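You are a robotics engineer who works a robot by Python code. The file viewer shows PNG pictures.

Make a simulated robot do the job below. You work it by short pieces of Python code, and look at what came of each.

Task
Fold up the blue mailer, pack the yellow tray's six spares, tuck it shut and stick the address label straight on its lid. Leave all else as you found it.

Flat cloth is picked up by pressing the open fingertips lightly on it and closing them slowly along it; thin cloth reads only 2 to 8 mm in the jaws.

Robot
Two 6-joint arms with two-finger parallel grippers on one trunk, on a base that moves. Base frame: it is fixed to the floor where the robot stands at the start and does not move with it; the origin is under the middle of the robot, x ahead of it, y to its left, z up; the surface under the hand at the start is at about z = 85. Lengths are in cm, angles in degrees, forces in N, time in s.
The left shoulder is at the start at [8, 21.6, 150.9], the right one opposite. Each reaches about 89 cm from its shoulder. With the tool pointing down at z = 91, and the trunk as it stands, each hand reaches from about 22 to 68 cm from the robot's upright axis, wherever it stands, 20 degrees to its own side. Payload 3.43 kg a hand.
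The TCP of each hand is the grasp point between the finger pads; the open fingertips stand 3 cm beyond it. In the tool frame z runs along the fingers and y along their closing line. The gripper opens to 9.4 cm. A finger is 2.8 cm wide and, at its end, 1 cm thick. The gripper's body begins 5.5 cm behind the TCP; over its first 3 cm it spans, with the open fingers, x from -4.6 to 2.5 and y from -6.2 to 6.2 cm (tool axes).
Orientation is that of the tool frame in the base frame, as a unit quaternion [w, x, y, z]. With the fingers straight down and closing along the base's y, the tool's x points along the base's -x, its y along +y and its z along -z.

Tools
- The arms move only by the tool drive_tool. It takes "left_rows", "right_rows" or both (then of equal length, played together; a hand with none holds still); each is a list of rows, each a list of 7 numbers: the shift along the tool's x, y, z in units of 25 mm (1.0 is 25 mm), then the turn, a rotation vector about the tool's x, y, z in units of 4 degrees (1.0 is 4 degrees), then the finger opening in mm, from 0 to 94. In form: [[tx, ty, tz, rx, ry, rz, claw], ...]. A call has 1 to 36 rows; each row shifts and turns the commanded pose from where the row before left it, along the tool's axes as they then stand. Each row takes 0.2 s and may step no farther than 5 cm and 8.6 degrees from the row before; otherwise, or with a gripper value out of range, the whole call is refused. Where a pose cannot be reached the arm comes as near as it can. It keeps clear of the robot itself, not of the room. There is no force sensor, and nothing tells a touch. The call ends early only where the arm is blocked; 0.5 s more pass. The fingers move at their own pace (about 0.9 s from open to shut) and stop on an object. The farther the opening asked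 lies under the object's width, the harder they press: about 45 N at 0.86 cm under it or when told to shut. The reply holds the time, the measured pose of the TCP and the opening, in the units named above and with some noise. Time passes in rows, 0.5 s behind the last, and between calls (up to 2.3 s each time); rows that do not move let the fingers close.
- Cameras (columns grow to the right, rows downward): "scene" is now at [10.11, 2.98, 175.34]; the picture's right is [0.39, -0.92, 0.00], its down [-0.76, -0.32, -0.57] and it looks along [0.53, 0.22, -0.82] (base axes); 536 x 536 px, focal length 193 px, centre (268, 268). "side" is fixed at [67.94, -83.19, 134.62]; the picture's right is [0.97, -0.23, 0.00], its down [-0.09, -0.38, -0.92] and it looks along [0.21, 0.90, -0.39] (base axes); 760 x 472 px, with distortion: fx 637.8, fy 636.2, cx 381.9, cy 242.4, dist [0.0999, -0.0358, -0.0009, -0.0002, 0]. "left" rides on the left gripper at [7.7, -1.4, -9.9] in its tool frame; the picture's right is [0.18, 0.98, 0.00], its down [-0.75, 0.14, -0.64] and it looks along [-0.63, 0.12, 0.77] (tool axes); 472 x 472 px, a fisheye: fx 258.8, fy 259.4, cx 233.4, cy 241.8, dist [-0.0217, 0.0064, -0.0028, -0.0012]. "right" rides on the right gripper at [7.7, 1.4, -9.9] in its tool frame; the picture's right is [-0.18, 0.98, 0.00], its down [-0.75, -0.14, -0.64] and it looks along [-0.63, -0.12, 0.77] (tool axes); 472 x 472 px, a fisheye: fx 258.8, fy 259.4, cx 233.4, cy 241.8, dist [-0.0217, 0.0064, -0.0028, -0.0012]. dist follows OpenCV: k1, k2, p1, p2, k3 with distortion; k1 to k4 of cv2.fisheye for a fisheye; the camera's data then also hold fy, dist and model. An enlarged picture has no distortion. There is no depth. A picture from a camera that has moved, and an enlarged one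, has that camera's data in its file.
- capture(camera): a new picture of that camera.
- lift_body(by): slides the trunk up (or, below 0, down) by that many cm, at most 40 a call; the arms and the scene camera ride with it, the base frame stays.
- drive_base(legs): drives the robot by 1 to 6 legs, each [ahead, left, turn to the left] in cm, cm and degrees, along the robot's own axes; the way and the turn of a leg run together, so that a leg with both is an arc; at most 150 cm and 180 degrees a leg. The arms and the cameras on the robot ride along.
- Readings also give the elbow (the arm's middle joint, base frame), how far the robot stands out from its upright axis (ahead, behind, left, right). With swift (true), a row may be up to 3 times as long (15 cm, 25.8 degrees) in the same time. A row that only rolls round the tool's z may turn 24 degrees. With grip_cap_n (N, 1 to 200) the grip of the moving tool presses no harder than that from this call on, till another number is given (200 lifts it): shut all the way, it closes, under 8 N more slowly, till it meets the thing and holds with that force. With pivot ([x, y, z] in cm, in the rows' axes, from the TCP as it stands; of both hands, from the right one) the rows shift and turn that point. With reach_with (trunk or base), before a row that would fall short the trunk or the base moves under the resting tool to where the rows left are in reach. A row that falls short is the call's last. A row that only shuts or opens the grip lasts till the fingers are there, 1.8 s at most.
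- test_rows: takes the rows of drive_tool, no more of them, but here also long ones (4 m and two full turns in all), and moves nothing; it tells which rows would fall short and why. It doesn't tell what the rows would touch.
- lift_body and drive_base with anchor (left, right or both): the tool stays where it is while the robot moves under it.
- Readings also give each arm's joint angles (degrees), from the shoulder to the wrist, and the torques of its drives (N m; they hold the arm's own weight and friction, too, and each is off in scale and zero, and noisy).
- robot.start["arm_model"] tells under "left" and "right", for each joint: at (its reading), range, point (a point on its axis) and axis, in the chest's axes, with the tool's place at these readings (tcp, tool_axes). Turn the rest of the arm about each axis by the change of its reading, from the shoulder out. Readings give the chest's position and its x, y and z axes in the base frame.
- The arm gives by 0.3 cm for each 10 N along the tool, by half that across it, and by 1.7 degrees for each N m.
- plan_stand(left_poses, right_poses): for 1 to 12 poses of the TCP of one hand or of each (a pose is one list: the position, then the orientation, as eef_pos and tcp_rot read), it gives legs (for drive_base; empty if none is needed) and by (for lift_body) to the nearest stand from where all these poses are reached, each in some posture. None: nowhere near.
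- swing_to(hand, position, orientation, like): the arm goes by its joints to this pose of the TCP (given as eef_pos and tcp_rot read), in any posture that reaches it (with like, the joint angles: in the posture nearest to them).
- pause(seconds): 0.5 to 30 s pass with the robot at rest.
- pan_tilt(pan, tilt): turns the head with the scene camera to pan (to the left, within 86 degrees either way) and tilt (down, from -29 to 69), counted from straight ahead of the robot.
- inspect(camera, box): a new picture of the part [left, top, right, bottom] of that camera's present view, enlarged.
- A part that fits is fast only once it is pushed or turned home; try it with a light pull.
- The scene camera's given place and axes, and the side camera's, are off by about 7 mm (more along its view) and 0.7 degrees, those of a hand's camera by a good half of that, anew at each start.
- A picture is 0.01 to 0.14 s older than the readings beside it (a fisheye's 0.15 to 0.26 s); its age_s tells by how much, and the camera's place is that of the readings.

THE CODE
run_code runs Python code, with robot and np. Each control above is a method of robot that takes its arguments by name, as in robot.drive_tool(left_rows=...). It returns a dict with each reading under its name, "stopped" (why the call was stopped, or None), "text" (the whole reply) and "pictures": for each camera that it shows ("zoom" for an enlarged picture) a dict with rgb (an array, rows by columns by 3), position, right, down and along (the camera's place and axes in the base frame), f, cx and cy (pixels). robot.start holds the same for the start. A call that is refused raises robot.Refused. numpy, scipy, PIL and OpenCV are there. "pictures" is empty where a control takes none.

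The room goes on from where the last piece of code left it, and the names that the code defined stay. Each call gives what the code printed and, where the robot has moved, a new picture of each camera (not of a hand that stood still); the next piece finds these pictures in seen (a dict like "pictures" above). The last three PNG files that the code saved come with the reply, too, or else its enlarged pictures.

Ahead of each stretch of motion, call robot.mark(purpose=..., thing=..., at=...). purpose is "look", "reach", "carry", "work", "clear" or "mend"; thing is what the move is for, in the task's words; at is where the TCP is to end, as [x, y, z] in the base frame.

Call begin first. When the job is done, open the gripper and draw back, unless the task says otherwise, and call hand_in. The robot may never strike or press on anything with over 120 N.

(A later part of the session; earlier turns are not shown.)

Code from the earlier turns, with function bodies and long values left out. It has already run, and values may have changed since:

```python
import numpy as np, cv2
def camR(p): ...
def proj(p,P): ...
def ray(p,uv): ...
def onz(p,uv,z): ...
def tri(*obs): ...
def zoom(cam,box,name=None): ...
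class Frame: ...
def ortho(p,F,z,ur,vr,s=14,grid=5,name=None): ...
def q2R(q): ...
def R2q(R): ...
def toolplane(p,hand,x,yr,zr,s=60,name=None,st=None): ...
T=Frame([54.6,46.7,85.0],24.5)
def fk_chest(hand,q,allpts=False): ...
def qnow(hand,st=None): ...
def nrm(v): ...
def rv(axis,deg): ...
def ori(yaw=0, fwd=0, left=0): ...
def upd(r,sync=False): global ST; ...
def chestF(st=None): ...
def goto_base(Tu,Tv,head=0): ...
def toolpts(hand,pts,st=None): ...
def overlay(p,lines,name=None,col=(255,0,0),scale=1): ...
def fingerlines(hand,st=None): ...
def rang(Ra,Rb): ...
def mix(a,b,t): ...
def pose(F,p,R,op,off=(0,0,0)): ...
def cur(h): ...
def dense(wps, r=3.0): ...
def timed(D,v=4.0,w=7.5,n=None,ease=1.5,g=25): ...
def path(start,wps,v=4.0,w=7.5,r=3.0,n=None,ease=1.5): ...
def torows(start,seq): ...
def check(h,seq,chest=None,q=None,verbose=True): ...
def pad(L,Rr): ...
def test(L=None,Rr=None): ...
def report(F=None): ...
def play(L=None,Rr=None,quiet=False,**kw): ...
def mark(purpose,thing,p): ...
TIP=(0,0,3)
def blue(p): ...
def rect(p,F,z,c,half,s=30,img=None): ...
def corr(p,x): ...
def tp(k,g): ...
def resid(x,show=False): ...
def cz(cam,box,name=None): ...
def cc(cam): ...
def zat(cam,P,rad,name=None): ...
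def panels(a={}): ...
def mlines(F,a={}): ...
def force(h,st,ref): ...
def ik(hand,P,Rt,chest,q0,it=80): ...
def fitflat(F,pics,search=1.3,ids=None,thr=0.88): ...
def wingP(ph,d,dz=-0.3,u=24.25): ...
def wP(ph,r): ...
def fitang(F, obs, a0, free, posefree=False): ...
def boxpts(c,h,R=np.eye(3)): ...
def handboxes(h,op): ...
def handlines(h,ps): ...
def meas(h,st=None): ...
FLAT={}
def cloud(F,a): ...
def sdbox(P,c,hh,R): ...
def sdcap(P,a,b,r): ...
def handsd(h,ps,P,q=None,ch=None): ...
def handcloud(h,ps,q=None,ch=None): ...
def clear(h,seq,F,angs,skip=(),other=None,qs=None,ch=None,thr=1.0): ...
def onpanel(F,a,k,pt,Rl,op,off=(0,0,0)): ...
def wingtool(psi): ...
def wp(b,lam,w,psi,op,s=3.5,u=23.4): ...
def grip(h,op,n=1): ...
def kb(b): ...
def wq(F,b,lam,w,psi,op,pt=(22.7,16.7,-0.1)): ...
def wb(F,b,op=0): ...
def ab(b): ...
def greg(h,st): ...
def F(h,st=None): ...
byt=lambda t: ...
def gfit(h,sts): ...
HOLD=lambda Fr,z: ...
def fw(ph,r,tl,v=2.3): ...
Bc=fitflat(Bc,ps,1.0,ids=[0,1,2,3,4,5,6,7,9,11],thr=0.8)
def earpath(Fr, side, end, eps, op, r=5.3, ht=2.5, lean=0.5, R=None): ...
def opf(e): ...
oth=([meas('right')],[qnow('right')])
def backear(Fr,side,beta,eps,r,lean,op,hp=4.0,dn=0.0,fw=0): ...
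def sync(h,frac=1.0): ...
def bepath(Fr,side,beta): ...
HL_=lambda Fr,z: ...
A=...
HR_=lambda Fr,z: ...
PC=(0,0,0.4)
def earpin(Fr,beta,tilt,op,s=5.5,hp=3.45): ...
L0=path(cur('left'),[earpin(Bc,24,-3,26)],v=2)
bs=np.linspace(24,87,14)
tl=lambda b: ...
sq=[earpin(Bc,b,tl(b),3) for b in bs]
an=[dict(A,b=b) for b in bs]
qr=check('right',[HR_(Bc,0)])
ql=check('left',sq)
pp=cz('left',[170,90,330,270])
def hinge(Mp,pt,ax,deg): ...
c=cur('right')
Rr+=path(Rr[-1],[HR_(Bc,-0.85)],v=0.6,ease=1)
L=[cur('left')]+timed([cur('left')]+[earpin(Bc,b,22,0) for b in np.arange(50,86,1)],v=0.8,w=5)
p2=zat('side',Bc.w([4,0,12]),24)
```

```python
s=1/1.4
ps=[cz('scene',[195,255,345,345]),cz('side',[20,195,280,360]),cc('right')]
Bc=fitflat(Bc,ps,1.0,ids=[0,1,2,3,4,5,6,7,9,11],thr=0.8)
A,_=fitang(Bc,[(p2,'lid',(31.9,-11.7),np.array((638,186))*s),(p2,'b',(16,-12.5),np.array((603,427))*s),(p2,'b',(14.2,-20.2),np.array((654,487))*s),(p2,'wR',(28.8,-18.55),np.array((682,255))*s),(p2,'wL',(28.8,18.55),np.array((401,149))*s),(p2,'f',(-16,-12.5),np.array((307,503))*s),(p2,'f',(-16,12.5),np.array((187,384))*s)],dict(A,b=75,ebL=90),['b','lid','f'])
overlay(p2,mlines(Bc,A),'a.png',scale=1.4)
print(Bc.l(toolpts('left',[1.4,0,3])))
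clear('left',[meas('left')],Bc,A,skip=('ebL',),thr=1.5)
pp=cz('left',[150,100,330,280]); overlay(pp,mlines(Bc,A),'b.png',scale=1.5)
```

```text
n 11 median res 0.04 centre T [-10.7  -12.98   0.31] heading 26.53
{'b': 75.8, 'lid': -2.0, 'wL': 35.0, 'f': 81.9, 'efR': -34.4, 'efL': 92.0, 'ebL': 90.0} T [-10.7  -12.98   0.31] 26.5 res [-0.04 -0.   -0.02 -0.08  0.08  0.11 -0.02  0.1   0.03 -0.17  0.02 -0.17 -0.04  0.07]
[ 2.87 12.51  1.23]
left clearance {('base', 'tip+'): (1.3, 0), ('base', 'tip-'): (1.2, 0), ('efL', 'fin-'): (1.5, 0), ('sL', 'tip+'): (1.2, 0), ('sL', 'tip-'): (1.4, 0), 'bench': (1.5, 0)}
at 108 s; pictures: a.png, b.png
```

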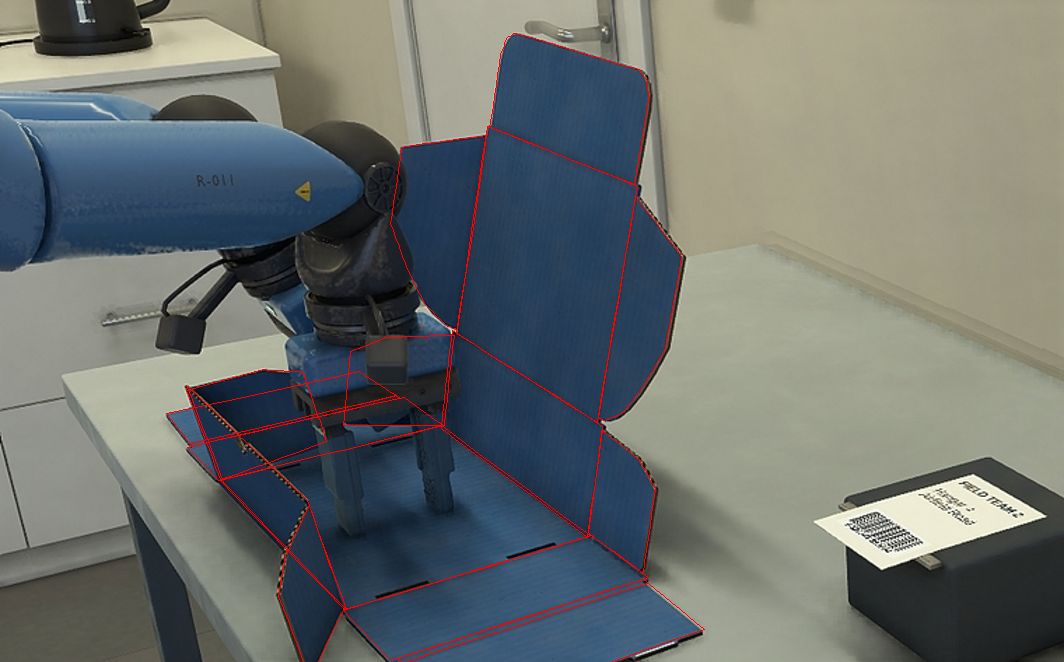

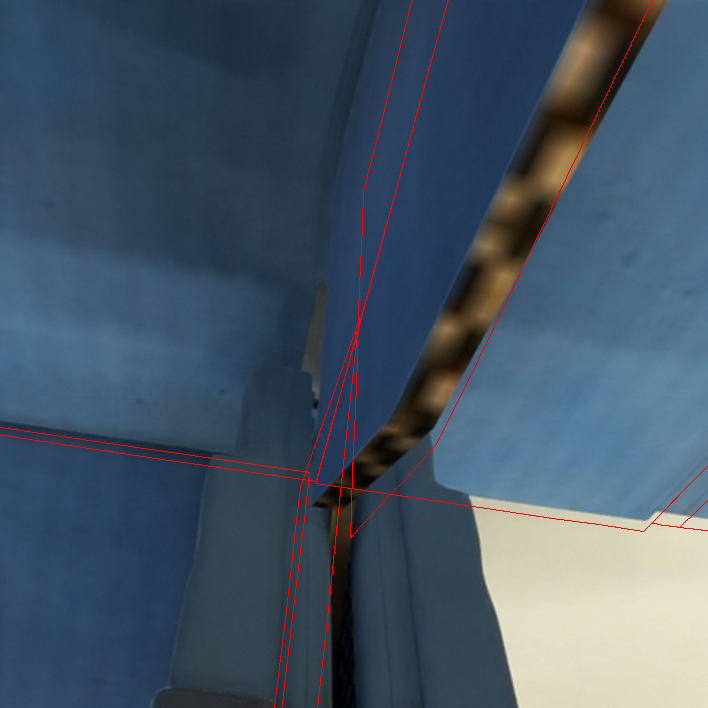

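```python
c=cur('left'); k=Bc.l(c[0]+c[1]@np.array([1.4,0,3])); print(k)
L=path(c,[(c[0]+Bc.R@np.array([-0.15,0,-0.85-k[2]]),c[1],0)],v=0.45,ease=1)
mark('work','blue mailer back wall',L[-1])
play(L,None,quiet=True); play(grip('left',0),None,grip_cap_n=40); print(F('left'),F('right'),Bc.l(toolpts('left',[1.4,0,3])))
p2=zat('side',Bc.w([4,0,12]),24); overlay(p2,mlines(Bc,dict(A,b=87)),'b.png',scale=1.4)
```

```text
[ 2.78 12.45  0.83]
left at [-8.5  -0.45  3.6 ] meas-cmd [-0.16 -0.01  0.84] rot err 0.6 open 0.64 tq [-1.04, 6.22, -0.19, 2.01, 0.9, 0.93, -0.18]
right at [-11.24 -14.51   3.32] meas-cmd [-0.09 -0.07  0.86] rot err 0.3 open 4.99 tq [-0.22, 8.25, -0.9, 1.09, 0.71, -0.47, 0.05]
t 109.3 chest z 150.84
[-5.33  4.35 14.29] [ 2.49 -2.89 14.46] [ 2.49 12.45 -0.01]
at 109 s; pictures: scene, left, side, b.png
```

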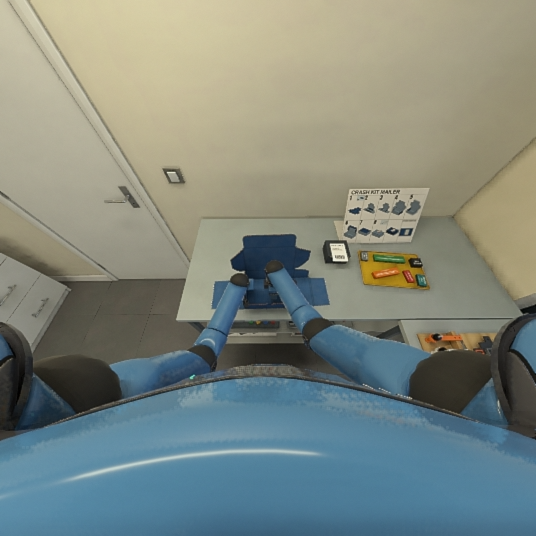

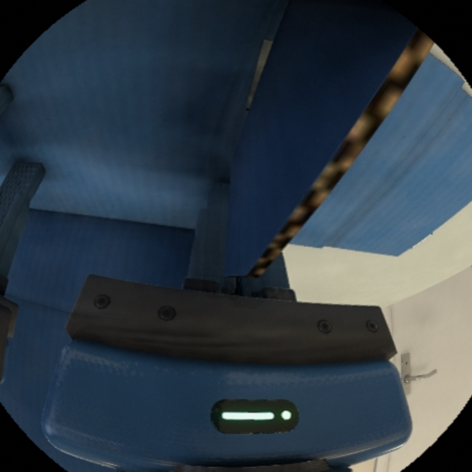

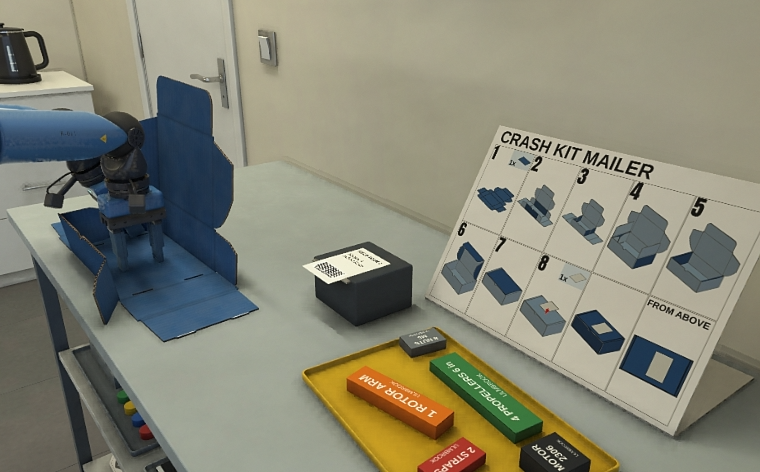

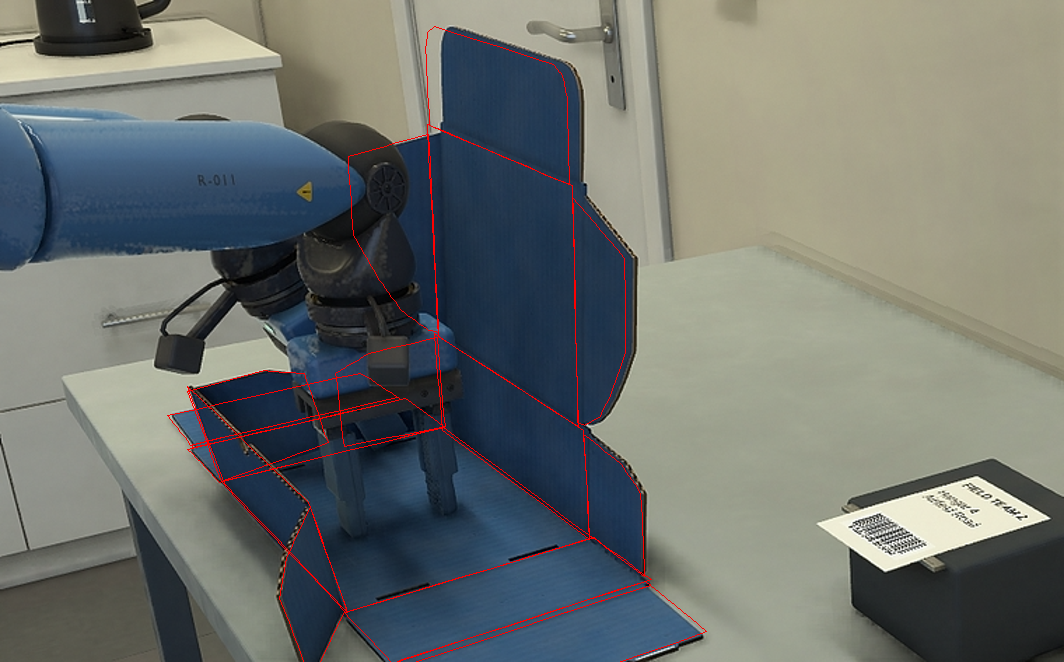

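```python
A['b']=85.5; A['lid']=-2
def touch(h,Fr,a,k,pt,R,op,fs,gap=0.0):
    # finger fs (+1/-1) with its tip centre over the flat point pt, on the outer face of panel k
    M=panels(a)['M'+k]; n=-Fr.R@M[:3,2]; P=Fr.w((FLAT[k]@M.T)[:,:3]); off=(0,fs*(op/20+0.5),3)
    base=pose(Fr,(M@np.array([pt[0],pt[1],-0.15,1]))[:3],R,op,off); bx=handboxes(h,op); nm='+' if fs>0 else '-'
    d=4.0
    for it in range(12):
        Pl=(P-base[0]-n*d)@base[1]; c=min(sdbox(Pl,*bx['tip'+nm]).min(),sdbox(Pl,*bx['fin'+nm]).min())-0.15-gap
        d-=c
        if abs(c)<0.01: break
    return (base[0]+n*d,base[1],float(op))
def beR(Fr,e,gap=0):
    return touch('right',Fr,dict(A,ebR=e),'ebR',(8.2+np.interp(e,[0,100,170],[3.3,3.8,4.4]),-12.5-np.interp(e,[0,60],[5.0,5.3])),ori(90,np.interp(e,[0,60,110],[10,20,25]),np.interp(e,[20,70,130],[36,20,0])),40,-1,gap)
es=list(np.arange(0,168,6))+[167]
sq=[beR(Bc,e) for e in es]
st=beR(Bc,0,0.7); pre=(st[0]-st[1][:,2]*5,st[1],45.)
c=cur('right')
R0_=path(c,[(c[0]+[0,0,3],c[1],50),pose(Bc,[0,-15,6],ori(90,5,15),50,TIP),pose(Bc,[4.5,-23.5,7],ori(90,10,34),45,TIP),pre,st],r=2.5)
R1_=timed([st]+sq,v=2.0)
othL=([meas('left')],[qnow('left')])
qr=check('right',R0_+R1_); clear('right',R0_,Bc,A,skip=('base',),other=othL,qs=qr,thr=1.2)
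q2=check('right',sq); clear('right',sq,Bc,[dict(A,ebR=e) for e in es],other=othL,qs=q2,thr=1.2); test(None,R0_+R1_)
```

```text
right rows 22 ik err 0.01 margin 25 jump 13 lowest(elbow/wrist/cam) 6.0 q end [-18.   9.  78.  -7. -62. -72.]
right clearance {'bench': (0.7, 0), 'other hand': (3.8, 0), ('ebR', 'tip-'): (0.8, 9), ('ebR', 'fin-'): (0.7, 10)}
right rows 29 ik err 0.01 margin 29 jump 47 lowest(elbow/wrist/cam) 6.0 q end [-18.   9.  78.  -7. -62. -72.]
right clearance {('ebR', 'tip-'): (0.0, 7), ('ebR', 'fin-'): (0.0, 0), 'bench': (1.7, 0), 'other hand': (9.8, 28), ('ebR', 'tip+'): (1.2, 11), ('b', 'tip-'): (1.1, 28)}
every row is in reach
at 109 s; pictures: scene, side
```

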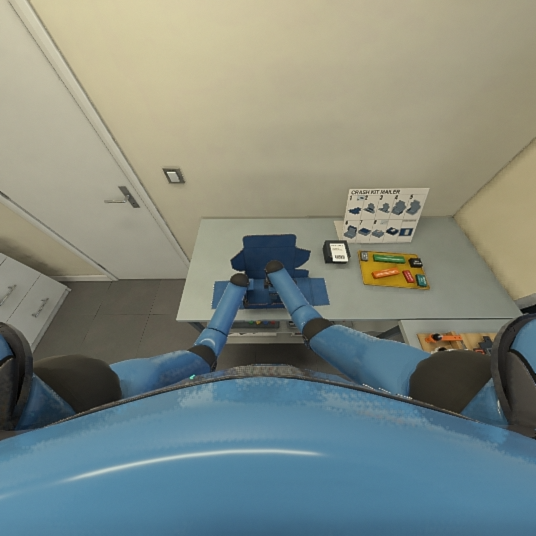

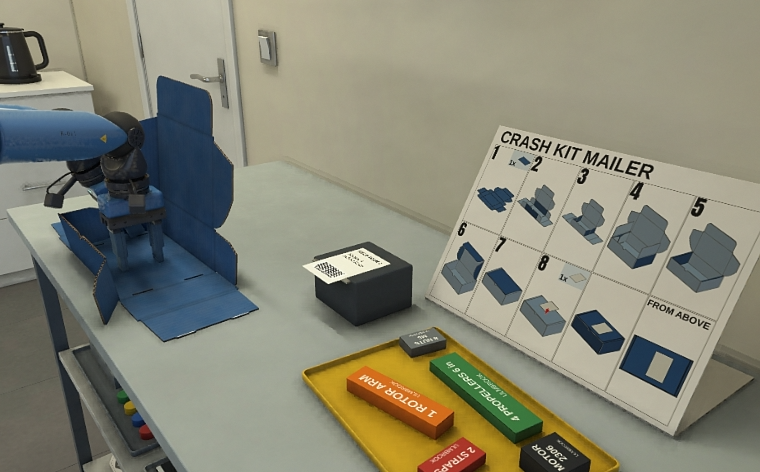

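```python
import inspect as _ins
ps_=zat('scene',Bc.w([3,0,2]),36); overlay(ps_,mlines(Bc,A),'a.png')
pd_=zat('side',Bc.w([3,0,4]),24); overlay(pd_,mlines(Bc,A),'b.png')
pr_=cc('right'); overlay(pr_,mlines(Bc,A),'c.png',scale=2)
for s in R0_+R1_: print(np.round(Bc.l(s[0]),2), round(s[2],1))
report()
```

```text
[-0.49 -1.44  3.4 ] 50.0
[-0.46 -3.57  5.7 ] 50.0
[-0.4  -7.2   6.65] 50.0
[ -0.34 -10.83   7.6 ] 50.0
[ -0.23 -14.46   8.52] 49.9
[  0.76 -18.02   9.02] 48.8
[  2.27 -21.38   9.22] 47.0
[  4.12 -24.18   9.36] 45.3
[  6.62 -21.86   8.5 ] 44.3
[  7.48 -19.7    6.  ] 41.2
[  7.7  -18.98   5.  ] 40.0
[  7.03 -18.98   5.06] 40.0
[  5.22 -19.15   5.15] 40.0
[  3.31 -18.61   5.35] 40.0
[  1.66 -17.51   5.51] 40.0
[  0.45 -16.06   5.65] 40.0
[ -0.3  -14.22   5.75] 40.0
[ -0.49 -12.24   5.82] 40.0
[  0.   -10.32   5.93] 40.0
[ 1.15 -8.71  6.  ] 40.0
[ 2.68 -7.71  6.  ] 40.0
[ 3.29 -7.46  6.01] 40.0
left at [-8.5  -0.45  3.6 ] meas-cmd [-0.16 -0.01  0.84] rot err 0.6 open 0.64 tq [-1.04, 6.22, -0.19, 2.01, 0.9, 0.93, -0.18]
right at [-11.24 -14.51   3.32] meas-cmd [-0.09 -0.07  0.86] rot err 0.3 open 4.99 tq [-0.22, 8.25, -0.9, 1.09, 0.71, -0.47, 0.05]
t 109.3 chest z 150.84
at 109 s; pictures: a.png, b.png, c.png
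```

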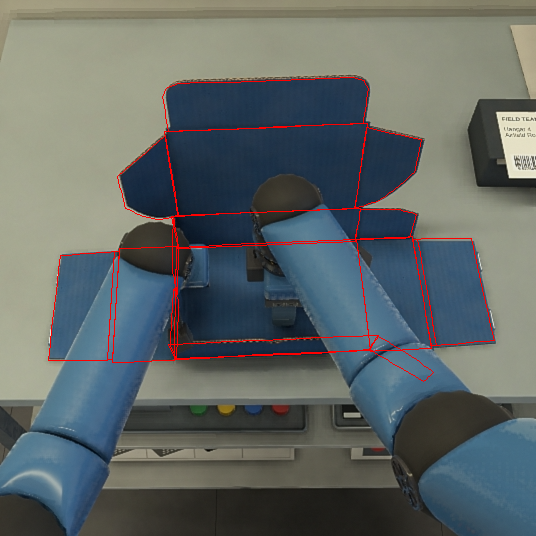

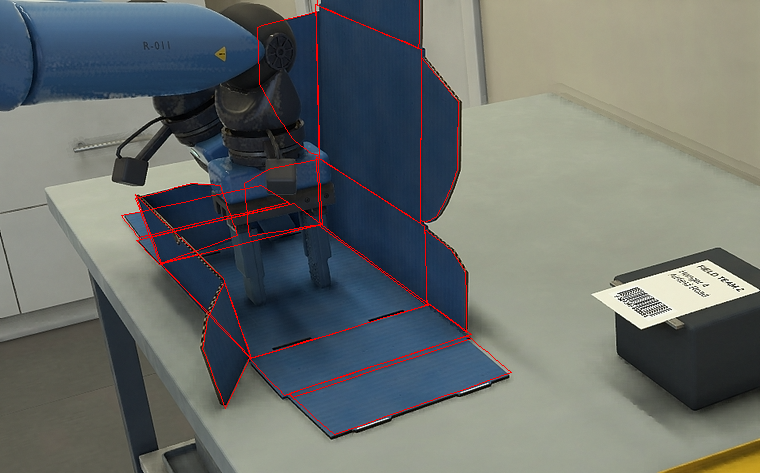

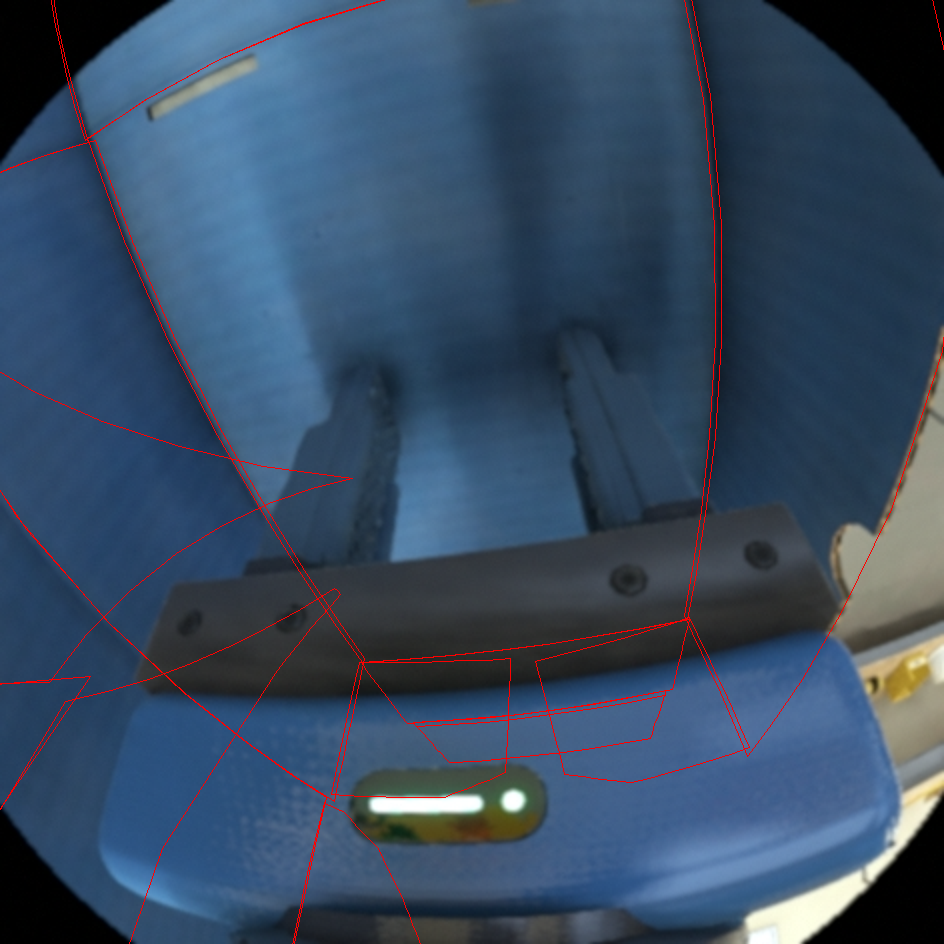

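```python
c=cur('left'); Lp=(c[0]-np.array([0,0,0.25]),c[1],c[2])
L0_=path(c,[Lp],n=3); L0_=L0_+[L0_[-1]]*(len(R0_)-len(L0_))
mark('reach','blue mailer: right back ear',R0_[-1])
play(L0_,R0_)
print(F('left'),F('right'))
pd_=zat('side',Bc.w([5,-12,4]),13); overlay(pd_,mlines(Bc,A)+fingerlines('right'),'b.png')
```

```text
left at [-8.44 -0.51  3.6 ] meas-cmd [-0.09 -0.07  1.09] rot err 0.5 open 0.64 tq [-0.01, 4.28, -0.48, 0.93, 0.63, 0.4, -0.1]
right at [ -2.33 -31.82   5.22] meas-cmd [ 0.01 -0.15 -0.09] rot err 0.8 open 4.04 tq [1.02, 17.33, -0.77, 5.39, 0.65, -0.45, 0.17]
t 113.3 chest z 150.88
[-4.01  2.03 15.71] [ 0.34 -1.06  0.32]
at 113 s; pictures: scene, right, side, b.png
```

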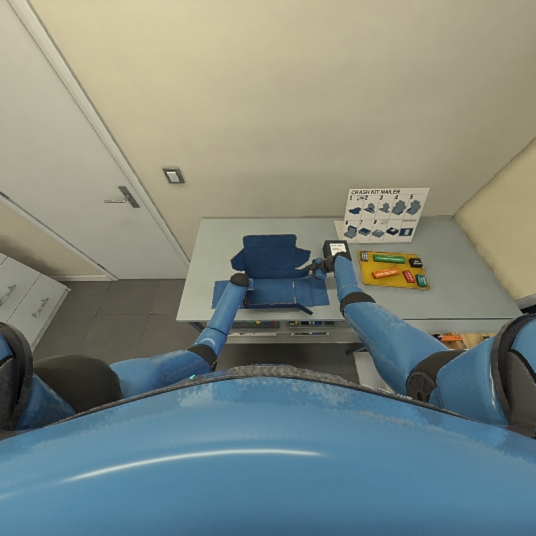

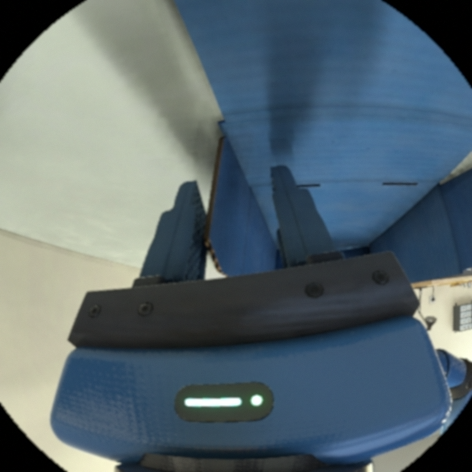

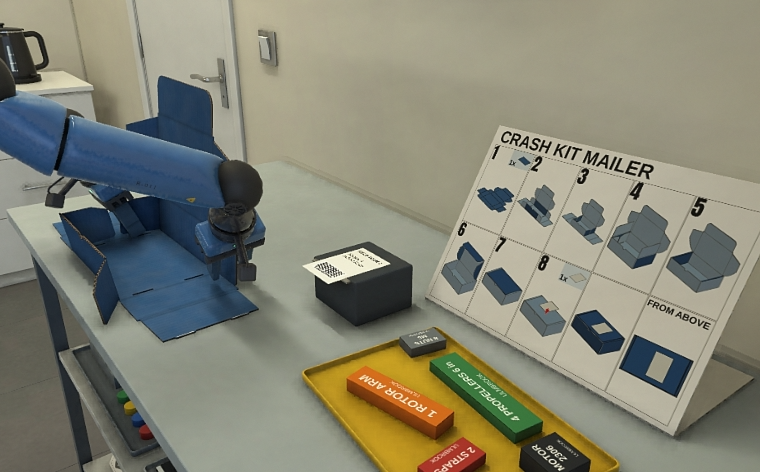

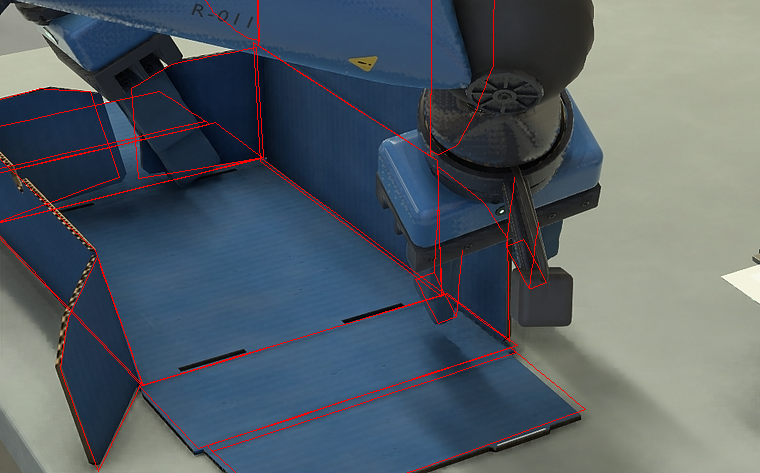

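```python
mark('work','blue mailer: right back ear',R1_[-1])
play(None,R1_)
print(F('left'),F('right'))
pd_=zat('side',Bc.w([3,-8,4]),13); overlay(pd_,mlines(Bc,dict(A,ebR=167))+fingerlines('right'),'b.png')
```

```text
left at [-8.4  -0.51  3.6 ] meas-cmd [-0.05 -0.08  1.09] rot err 0.4 open 0.64 tq [-0.2, 4.44, -0.09, 0.02, 0.89, 0.14, -0.1]
right at [ -7.18 -20.53   6.12] meas-cmd [-0.03 -0.22 -0.2 ] rot err 0.4 open 4.04 tq [1.27, 13.23, -0.83, 6.74, 0.07, 0.4, 0.16]
t 115.9 chest z 150.88
[-4.5   2.8  17.87] [-0.8  -1.08  0.03]
at 116 s; pictures: scene, right, side, b.png
```

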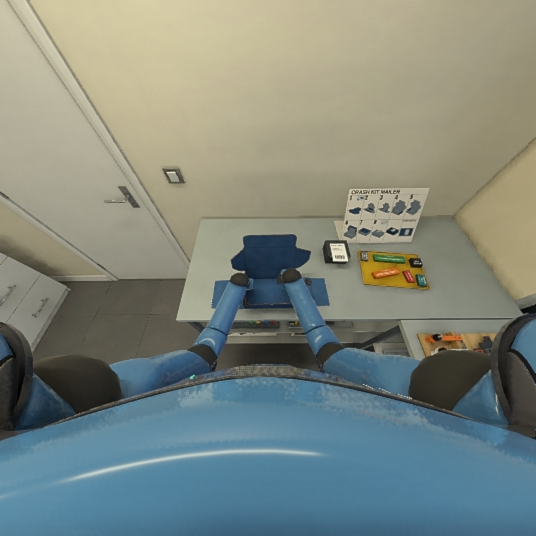

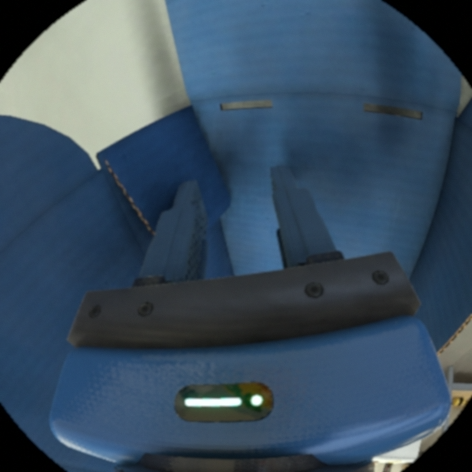

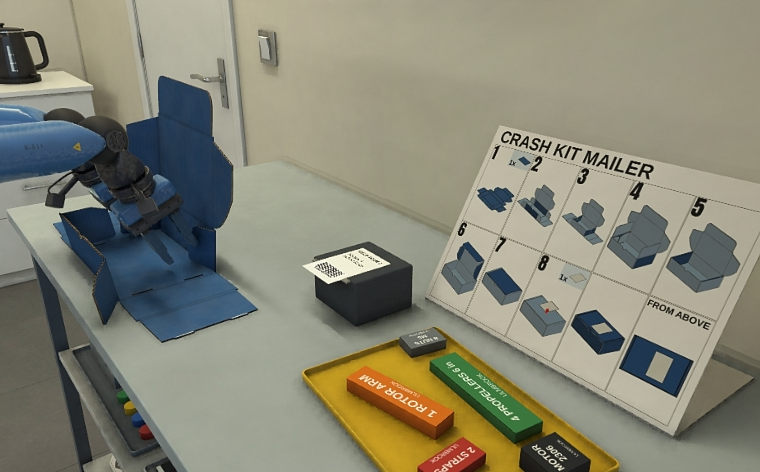

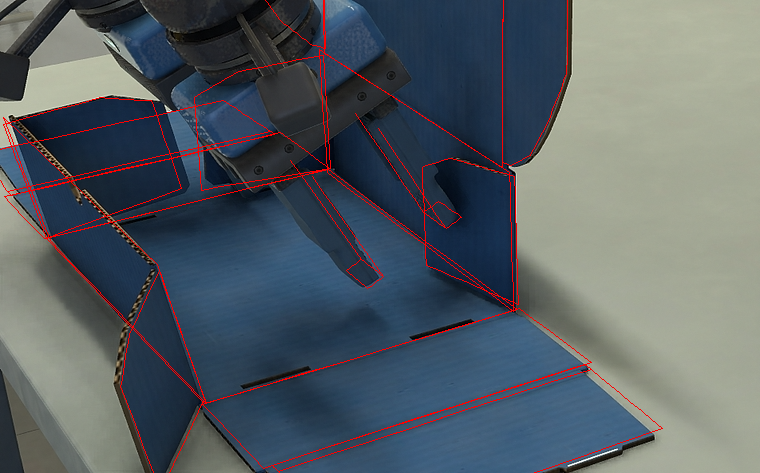

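```python
pics=[zat('side',Bc.w([0,-20,0]),12),zat('scene',Bc.w([0,-20,0]),15),cc('right')]
for p in pics:
    try: fitflat(Bc,[p])
    except Exception as e: print(e)
Bn=fitflat(Bc,pics+[zat('scene',Bc.w([0,20,0]),15)])
print(Bc.l(Bn.o),Bn.deg-Bc.deg)
pf_=zat('side',Bc.w([-9,-13,4]),8); overlay(pf_,mlines(Bn,dict(A,ebR=167)),'a.png')
pg_=zat('scene',Bc.w([-6,-10,4]),16); overlay(pg_,mlines(Bn,dict(A,ebR=167)),'b.png')
```

```text
n 4 median res 0.01 centre T [-10.57 -12.97   0.31] heading 25.50
n 2 median res 0.00 centre T [-10.59 -13.18   0.31] heading 25.52
n 2 median res 0.02 centre T [-10.25 -12.92   0.31] heading 25.41
n 10 median res 0.03 centre T [-10.54 -12.99   0.31] heading 25.44
[ 0.16 -0.01  0.  ] -1.083938798847786
at 116 s; pictures: a.png, b.png
```

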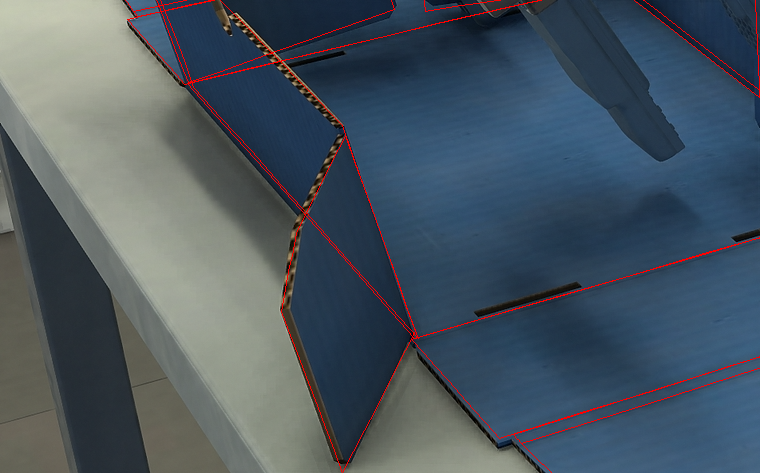

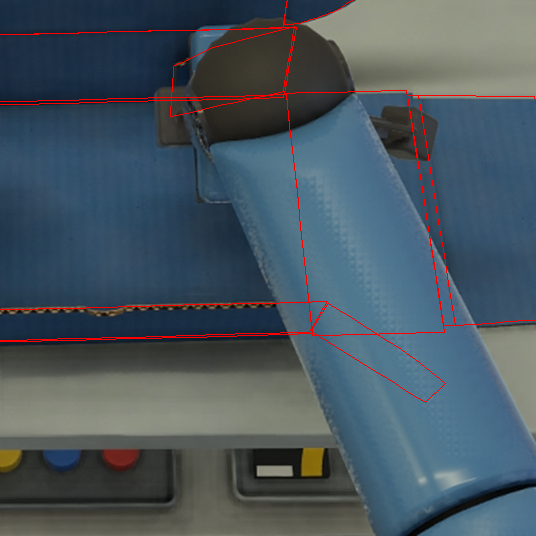

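```python
Bc=Bn
re_=[beR(Bc,e,0.1) for e in (160,145,130,115,100,85,72)]
print([np.round(Bc.l(s[0]),1) for s in re_])
e0=earpath(Bc,-1,-1,-55,opf(-55))
print('e0',Bc.l(e0[0]),e0[2])
for e in (-55,-34,0,30,60,90,120,150): s=earpath(Bc,-1,-1,e,opf(e)); print(e,np.round(Bc.l(s[0]),1),s[2], np.round(T.l(s[0]),1))
```

```text
[array([ 2.4, -7.8,  6. ]), array([ 0.9, -8.9,  6. ]), array([ -0. , -10.2,   6. ]), array([ -0.5, -11.9,   5.9]), array([ -0.5, -13.5,   5.8]), array([ -0.1, -15. ,   5.7]), array([  0.5, -16.3,   5.6])]
e0 [-16.36 -14.08   5.5 ] 30.9375
-55 [-16.4 -14.1   5.5] 30.9375 [-26.7 -27.3   5.8]
-34 [-15.5 -16.    5.5] 34.875 [-25.7 -29.3   5.8]
0 [-12.4 -17.8   5.5] 41.25 [-22.6 -31.    5.8]
30 [-10.7 -17.8   5.5] 51.0 [-20.9 -31.    5.8]
60 [ -9.2 -16.7   5.5] 69.0 [-19.5 -29.8   5.8]
90 [ -7.9 -14.2   5.5] 75.0 [-18.2 -27.3   5.8]
120 [ -7.4 -11.4   5.5] 69.4 [-17.8 -24.5   5.8]
150 [-7.9 -8.7  5.5] 48.0 [-18.3 -21.8   5.8]
at 116 s; pictures: none, as the robot has not moved
```

```python
Rv=ori(90,0)
w1=pose(Bc,[-3,-20.5,2.8],ori(90,8,6),32,TIP); w2=pose(Bc,[-12,-22.8,2.6],Rv,30,TIP); w3=pose(Bc,[-17.2,-20.5,2.5],Rv,30,TIP)
e0=earpath(Bc,-1,-1,-42,opf(-42))
Ra=path(cur('right'),re_+[w1,w2,w3,e0],v=3.5,r=2.0)
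qs=check('right',Ra); test(None,Ra)
oth=([cur('left')],[qnow('left')])
clear('right',Ra[5:],Bc,dict(A,ebR=90),other=oth,qs=qs[5:])
es=list(range(-34,151,8))
Rb=path(e0,[earpath(Bc,-1,-1,e,opf(e)) for e in es]+[pose(Bc,[-8.55,-7.3,2.5],Rv,40,TIP)],v=2.2,r=0.5)
qs2=check('right',Rb,q=qs[-1]); test(None,Ra+Rb)
for e in (-34,0,40,80,120,150):
    print(e,end=' '); clear('right',[earpath(Bc,-1,-1,e,opf(e))],Bc,dict(A,ebR=90,efR=e,f=85),other=oth)
```

```text
right rows 13 ik err 0.00 margin 24 jump 11 lowest(elbow/wrist/cam) 10.4 q end [ -9. -11. 102.  -0. -91. -82.]
every row is in reach
right clearance {'bench': (2.3, 0), 'other hand': (20.4, 7), ('efR', 'tip-'): (0.6, 6), ('efR', 'fin-'): (0.1, 6)}
right rows 10 ik err 0.01 margin 24 jump 3 lowest(elbow/wrist/cam) 14.2 q end [-20.   3.  87.   0. -90. -71.]
every row is in reach
-34 right clearance {('efR', 'tip-'): (0.5, 0), ('efR', 'fin-'): (-0.1, 0), 'bench': (2.8, 0), 'other hand': (20.9, 0)}
0 right clearance {('efR', 'tip-'): (0.5, 0), ('efR', 'fin-'): (-0.2, 0), 'bench': (2.8, 0), 'other hand': (21.4, 0)}
40 right clearance {('efR', 'tip-'): (0.5, 0), ('efR', 'fin-'): (-0.1, 0), 'bench': (2.8, 0), 'other hand': (20.6, 0)}
80 right clearance {('efR', 'tip-'): (0.2, 0), ('efR', 'fin-'): (-0.1, 0), 'bench': (2.8, 0), 'other hand': (17.8, 0)}
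120 right clearance {('efR', 'tip-'): (0.0, 0), ('efR', 'fin-'): (0.0, 0), 'bench': (2.8, 0), 'other hand': (14.0, 0)}
150 right clearance {('efR', 'tip-'): (-0.1, 0), ('efR', 'fin-'): (0.1, 0), 'bench': (2.8, 0), 'other hand': (11.4, 0)}
at 116 s; pictures: scene, side
```

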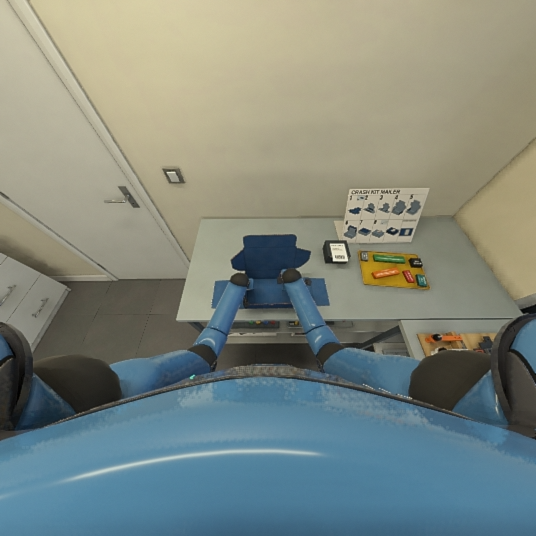

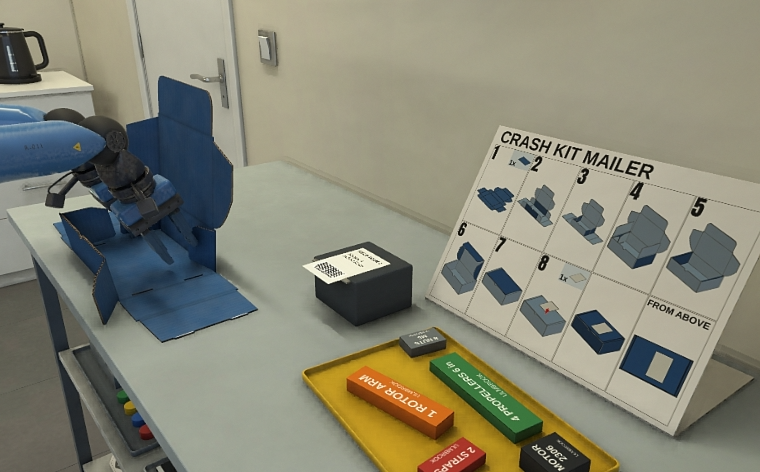

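```python
w2=pose(Bc,[-12.5,-23.3,2.6],Rv,30,TIP); w3=pose(Bc,[-18.2,-20.8,2.5],Rv,30,TIP)
e0=earpath(Bc,-1,-1,-46,opf(-46))
Ra=path(cur('right'),re_+[w1,w2,w3,e0],v=3.0,r=2.0)
qs=check('right',Ra)
r_=clear('right',Ra[5:],Bc,dict(A,ebR=90),other=oth,qs=qs[5:])
mark('reach','blue mailer: right front ear',Ra[-1])
play(None,Ra)
A['ebR']=90
pd_=zat('side',Bc.w([-3,-12,4]),13); overlay(pd_,mlines(Bc,A)+fingerlines('right'),'b.png')
pg_=zat('scene',Bc.w([0,-8,4]),18); overlay(pg_,mlines(Bc,A),'a.png')
```

```text
right rows 15 ik err 0.01 margin 24 jump 11 lowest(elbow/wrist/cam) 10.1 q end [-10. -12. 102.  -0. -91. -81.]
right clearance {'bench': (2.2, 0), 'other hand': (20.1, 9), ('efR', 'fin-'): (0.6, 8)}
left at [-8.32 -0.51  3.52] meas-cmd [ 0.03 -0.07  1.01] rot err 0.4 open 0.64 tq [-0.82, 4.07, -0.36, 0.28, 0.88, 0.03, -0.09]
right at [-26.52 -28.25   6.03] meas-cmd [-0.14 -0.05  0.22] rot err 0.6 open 3.25 tq [1.38, 5.3, -0.84, 6.22, 0.04, -0.35, 0.17]
t 119.9 chest z 150.88
at 120 s; pictures: scene, right, side, b.png, a.png
```

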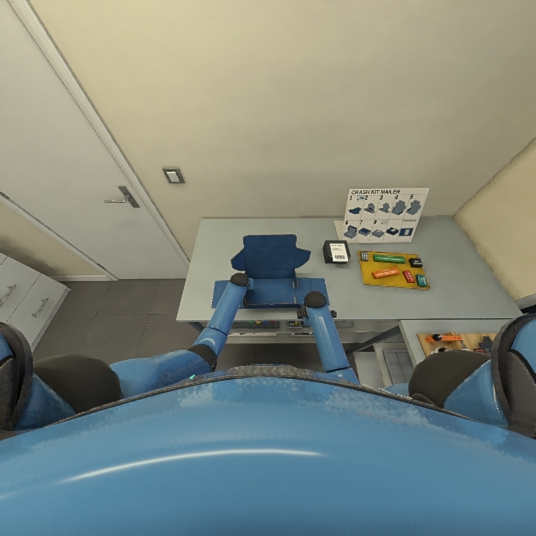

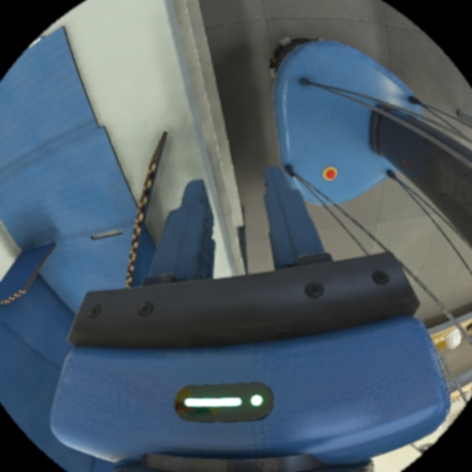

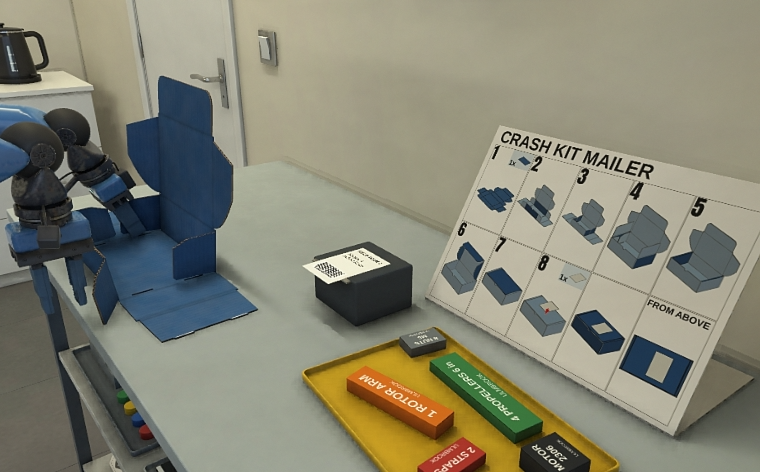

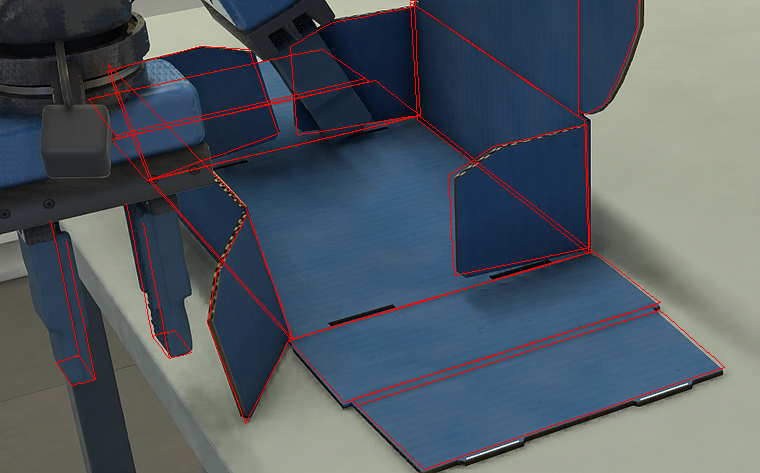

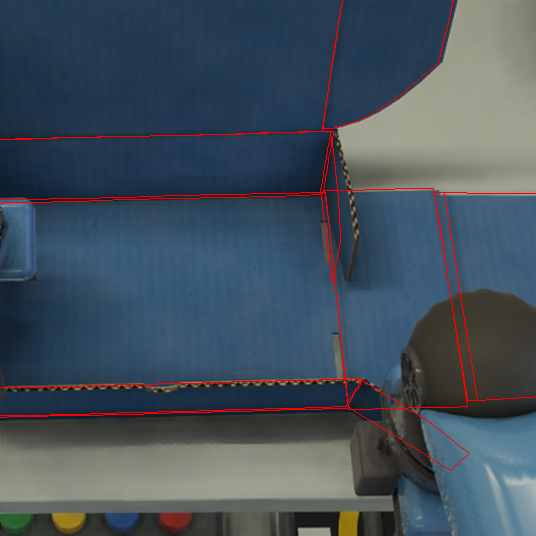

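```python
A['ebR']=82
es=list(range(-38,151,8))
sq=pose(Bc,[-8.55,-7.3,2.5],Rv,40,TIP)
Rb=path(cur('right'),[earpath(Bc,-1,-1,e,opf(e)) for e in es]+[sq],v=1.8,r=0.5)
Rb+= [(sq[0],sq[1],22.)]
mark('work','blue mailer: right front ear',Rb[-1])
play(None,Rb,grip_cap_n=15)
pd_=zat('side',Bc.w([-6,-9,4]),10); overlay(pd_,mlines(Bc,dict(A,efR=165,f=86))+fingerlines('right'),'b.png')
print(F('right'))
```

```text
left at [-8.3  -0.52  3.52] meas-cmd [ 0.04 -0.09  1.01] rot err 0.5 open 0.64 tq [-0.11, 3.86, -0.19, -0.03, 0.86, -0.02, -0.16]
right at [-19.08 -20.71   5.91] meas-cmd [-0.11 -0.29  0.1 ] rot err 0.5 open 2.1 tq [1.4, 8.52, -0.73, 4.61, 0.35, -0.84, 0.13]
t 125.4 chest z 150.89
[ 2.62 -0.35  2.2 ]
at 125 s; pictures: scene, right, side, b.png
```

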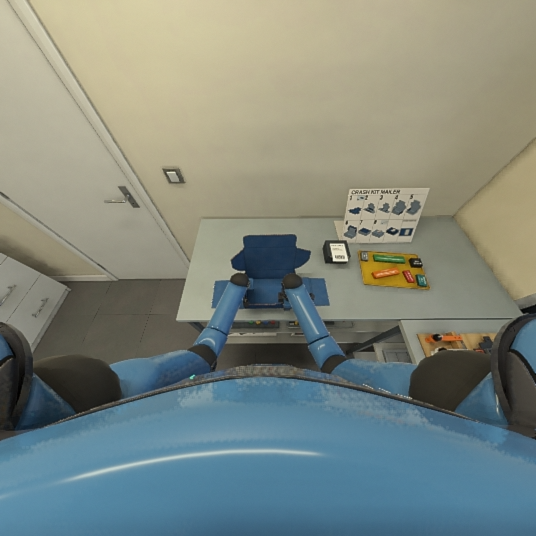

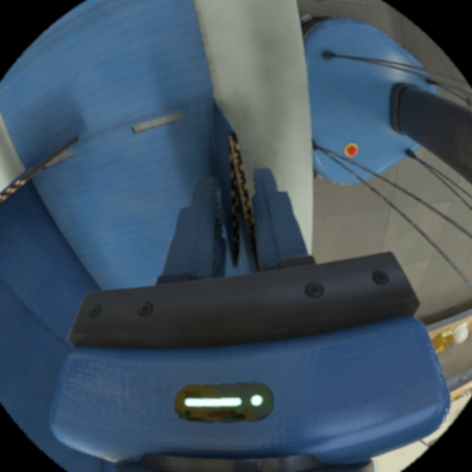

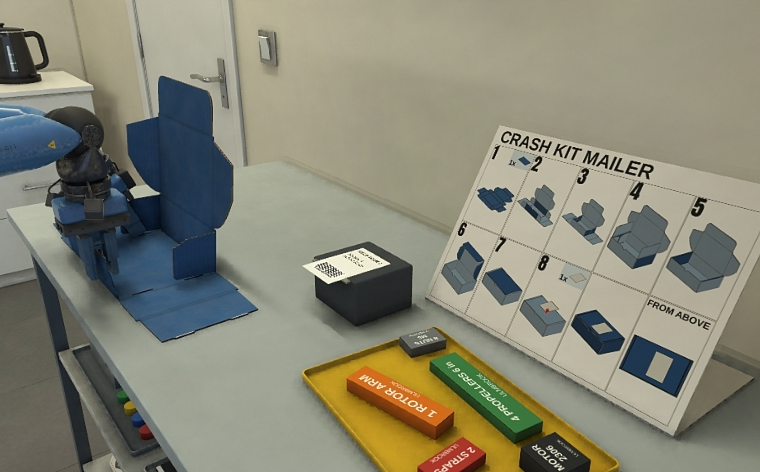

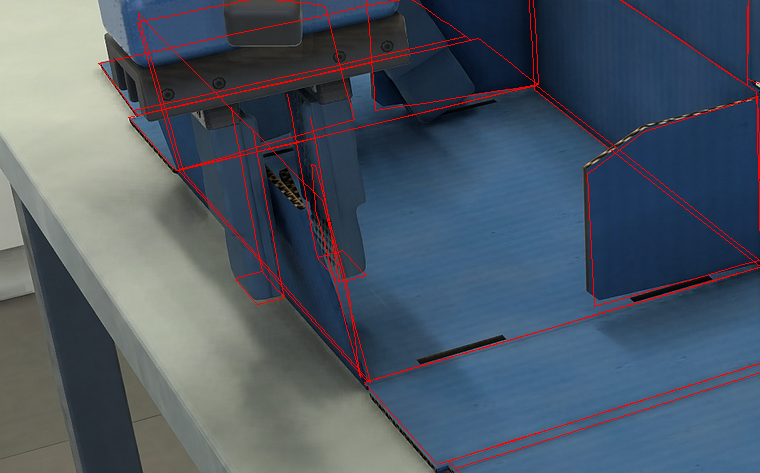

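```python
def side_pose(Fr,side,x,z,lam,g,u=1.0,fw=0):
    # outer finger's pad tip edge at outward distance x, height z; hand leaning outward by lam; opening g (cm)
    return pose(Fr,[u,side*x,z],ori(0,fw,-side*lam),g*10,(0,side*g/2,3))
c=cur('right')
rt=[earpath(Bc,-1,-1,e,opf(e)) for e in (150,135,120,105,90,75,62)]
pre=side_pose(Bc,-1,30.2,1.2,3.5,9.4)
wm=pose(Bc,[-6,-22,3.0],ori(55,0,0),80,TIP); wn=pose(Bc,[-1,-25.3,2.6],ori(12,0,3),94,TIP)
Rc_=path(c,[(c[0],c[1],40.)]+rt+[wm,wn,pre],v=2.5,w=8,r=1.5)
qs=check('right',Rc_); test(None,Rc_)
A.update(efR=92,f=85)
r_=clear('right',Rc_[6:],Bc,A,other=oth,qs=qs[6:])
for s in Rc_: print(np.round(Bc.l(s[0]),1),round(s[2]))
```

```text
right rows 18 ik err 0.01 margin 24 jump 7 lowest(elbow/wrist/cam) 13.3 q end [  9.  17.  66.   3. -84. -10.]
every row is in reach
right clearance {'bench': (1.4, 11), 'other hand': (21.2, 0)}
[-8.5 -7.3  5.5] 30
[-8.  -8.6  5.5] 48
[ -7.5 -10.9   5.5] 66
[ -7.7 -13.2   5.5] 74
[ -8.5 -15.5   5.5] 75
[ -8.7 -17.3   5.6] 72
[ -8.  -18.5   5.7] 74
[ -7.3 -19.7   5.8] 76
[ -6.7 -20.8   5.9] 78
[ -5.9 -21.9   6. ] 80
[ -5.1 -22.6   5.9] 83
[ -4.2 -23.2   5.9] 85
[ -3.3 -23.8   5.8] 87
[ -2.5 -24.4   5.7] 90
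[ -1.6 -25.    5.6] 92
[ -0.5 -25.5   5.3] 94
[  0.6 -25.6   4.7] 94
[  1.  -25.7   4.5] 94
at 125 s; pictures: scene, side
```

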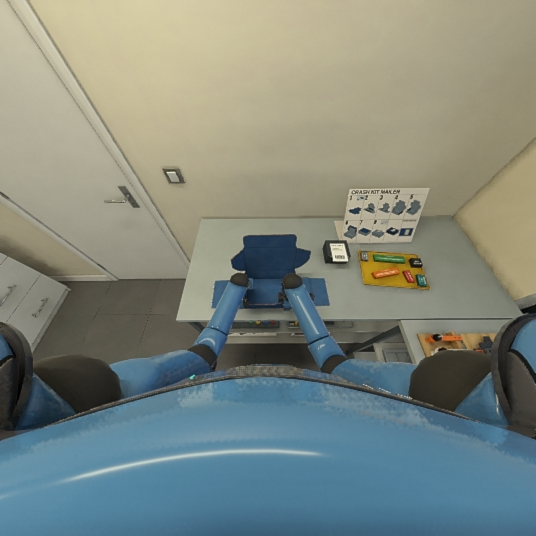

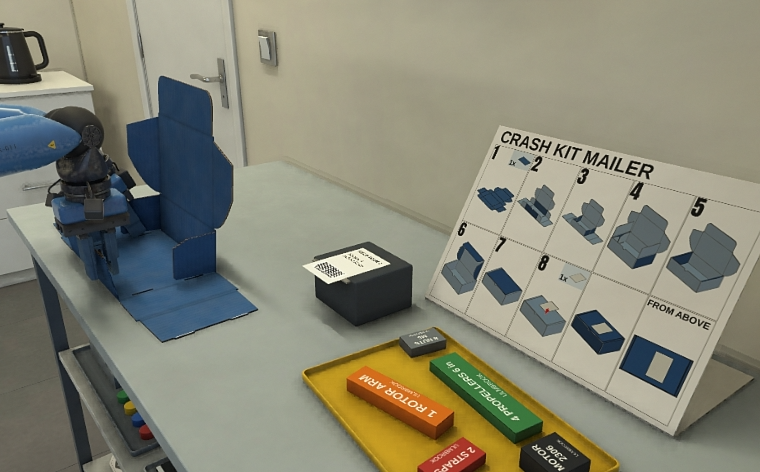

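```python
c=cur('right'); c2=(c[0],c[1],44.)
Rc_=[c2]+path(c2,rt+[wm,wn,pre],v=2.5,w=8,r=1.5)
mark('reach','blue mailer: right side wall',Rc_[-1])
play(None,Rc_,grip_cap_n=200)
pd_=zat('side',Bc.w([-1,-18,3]),13); overlay(pd_,mlines(Bc,A)+fingerlines('right'),'b.png')
pg_=zat('scene',Bc.w([0,-6,4]),18); overlay(pg_,mlines(Bc,A),'a.png')
pr_=cc('right'); overlay(pr_,mlines(Bc,A),'c.png',scale=2)
```

```text
left at [-8.3  -0.53  3.52] meas-cmd [ 0.05 -0.09  1.01] rot err 0.4 open 0.64 tq [-0.03, 3.91, 0.36, -0.06, 0.78, -0.13, -0.08]
right at [ -9.15 -38.86   4.59] meas-cmd [-0.03 -0.21 -0.2 ] rot err 0.8 open 9.24 tq [1.49, 14.65, -1.02, 5.83, 0.12, -0.3, 0.13]
t 130.5 chest z 150.88
at 131 s; pictures: scene, right, side, b.png, a.png, c.png
```

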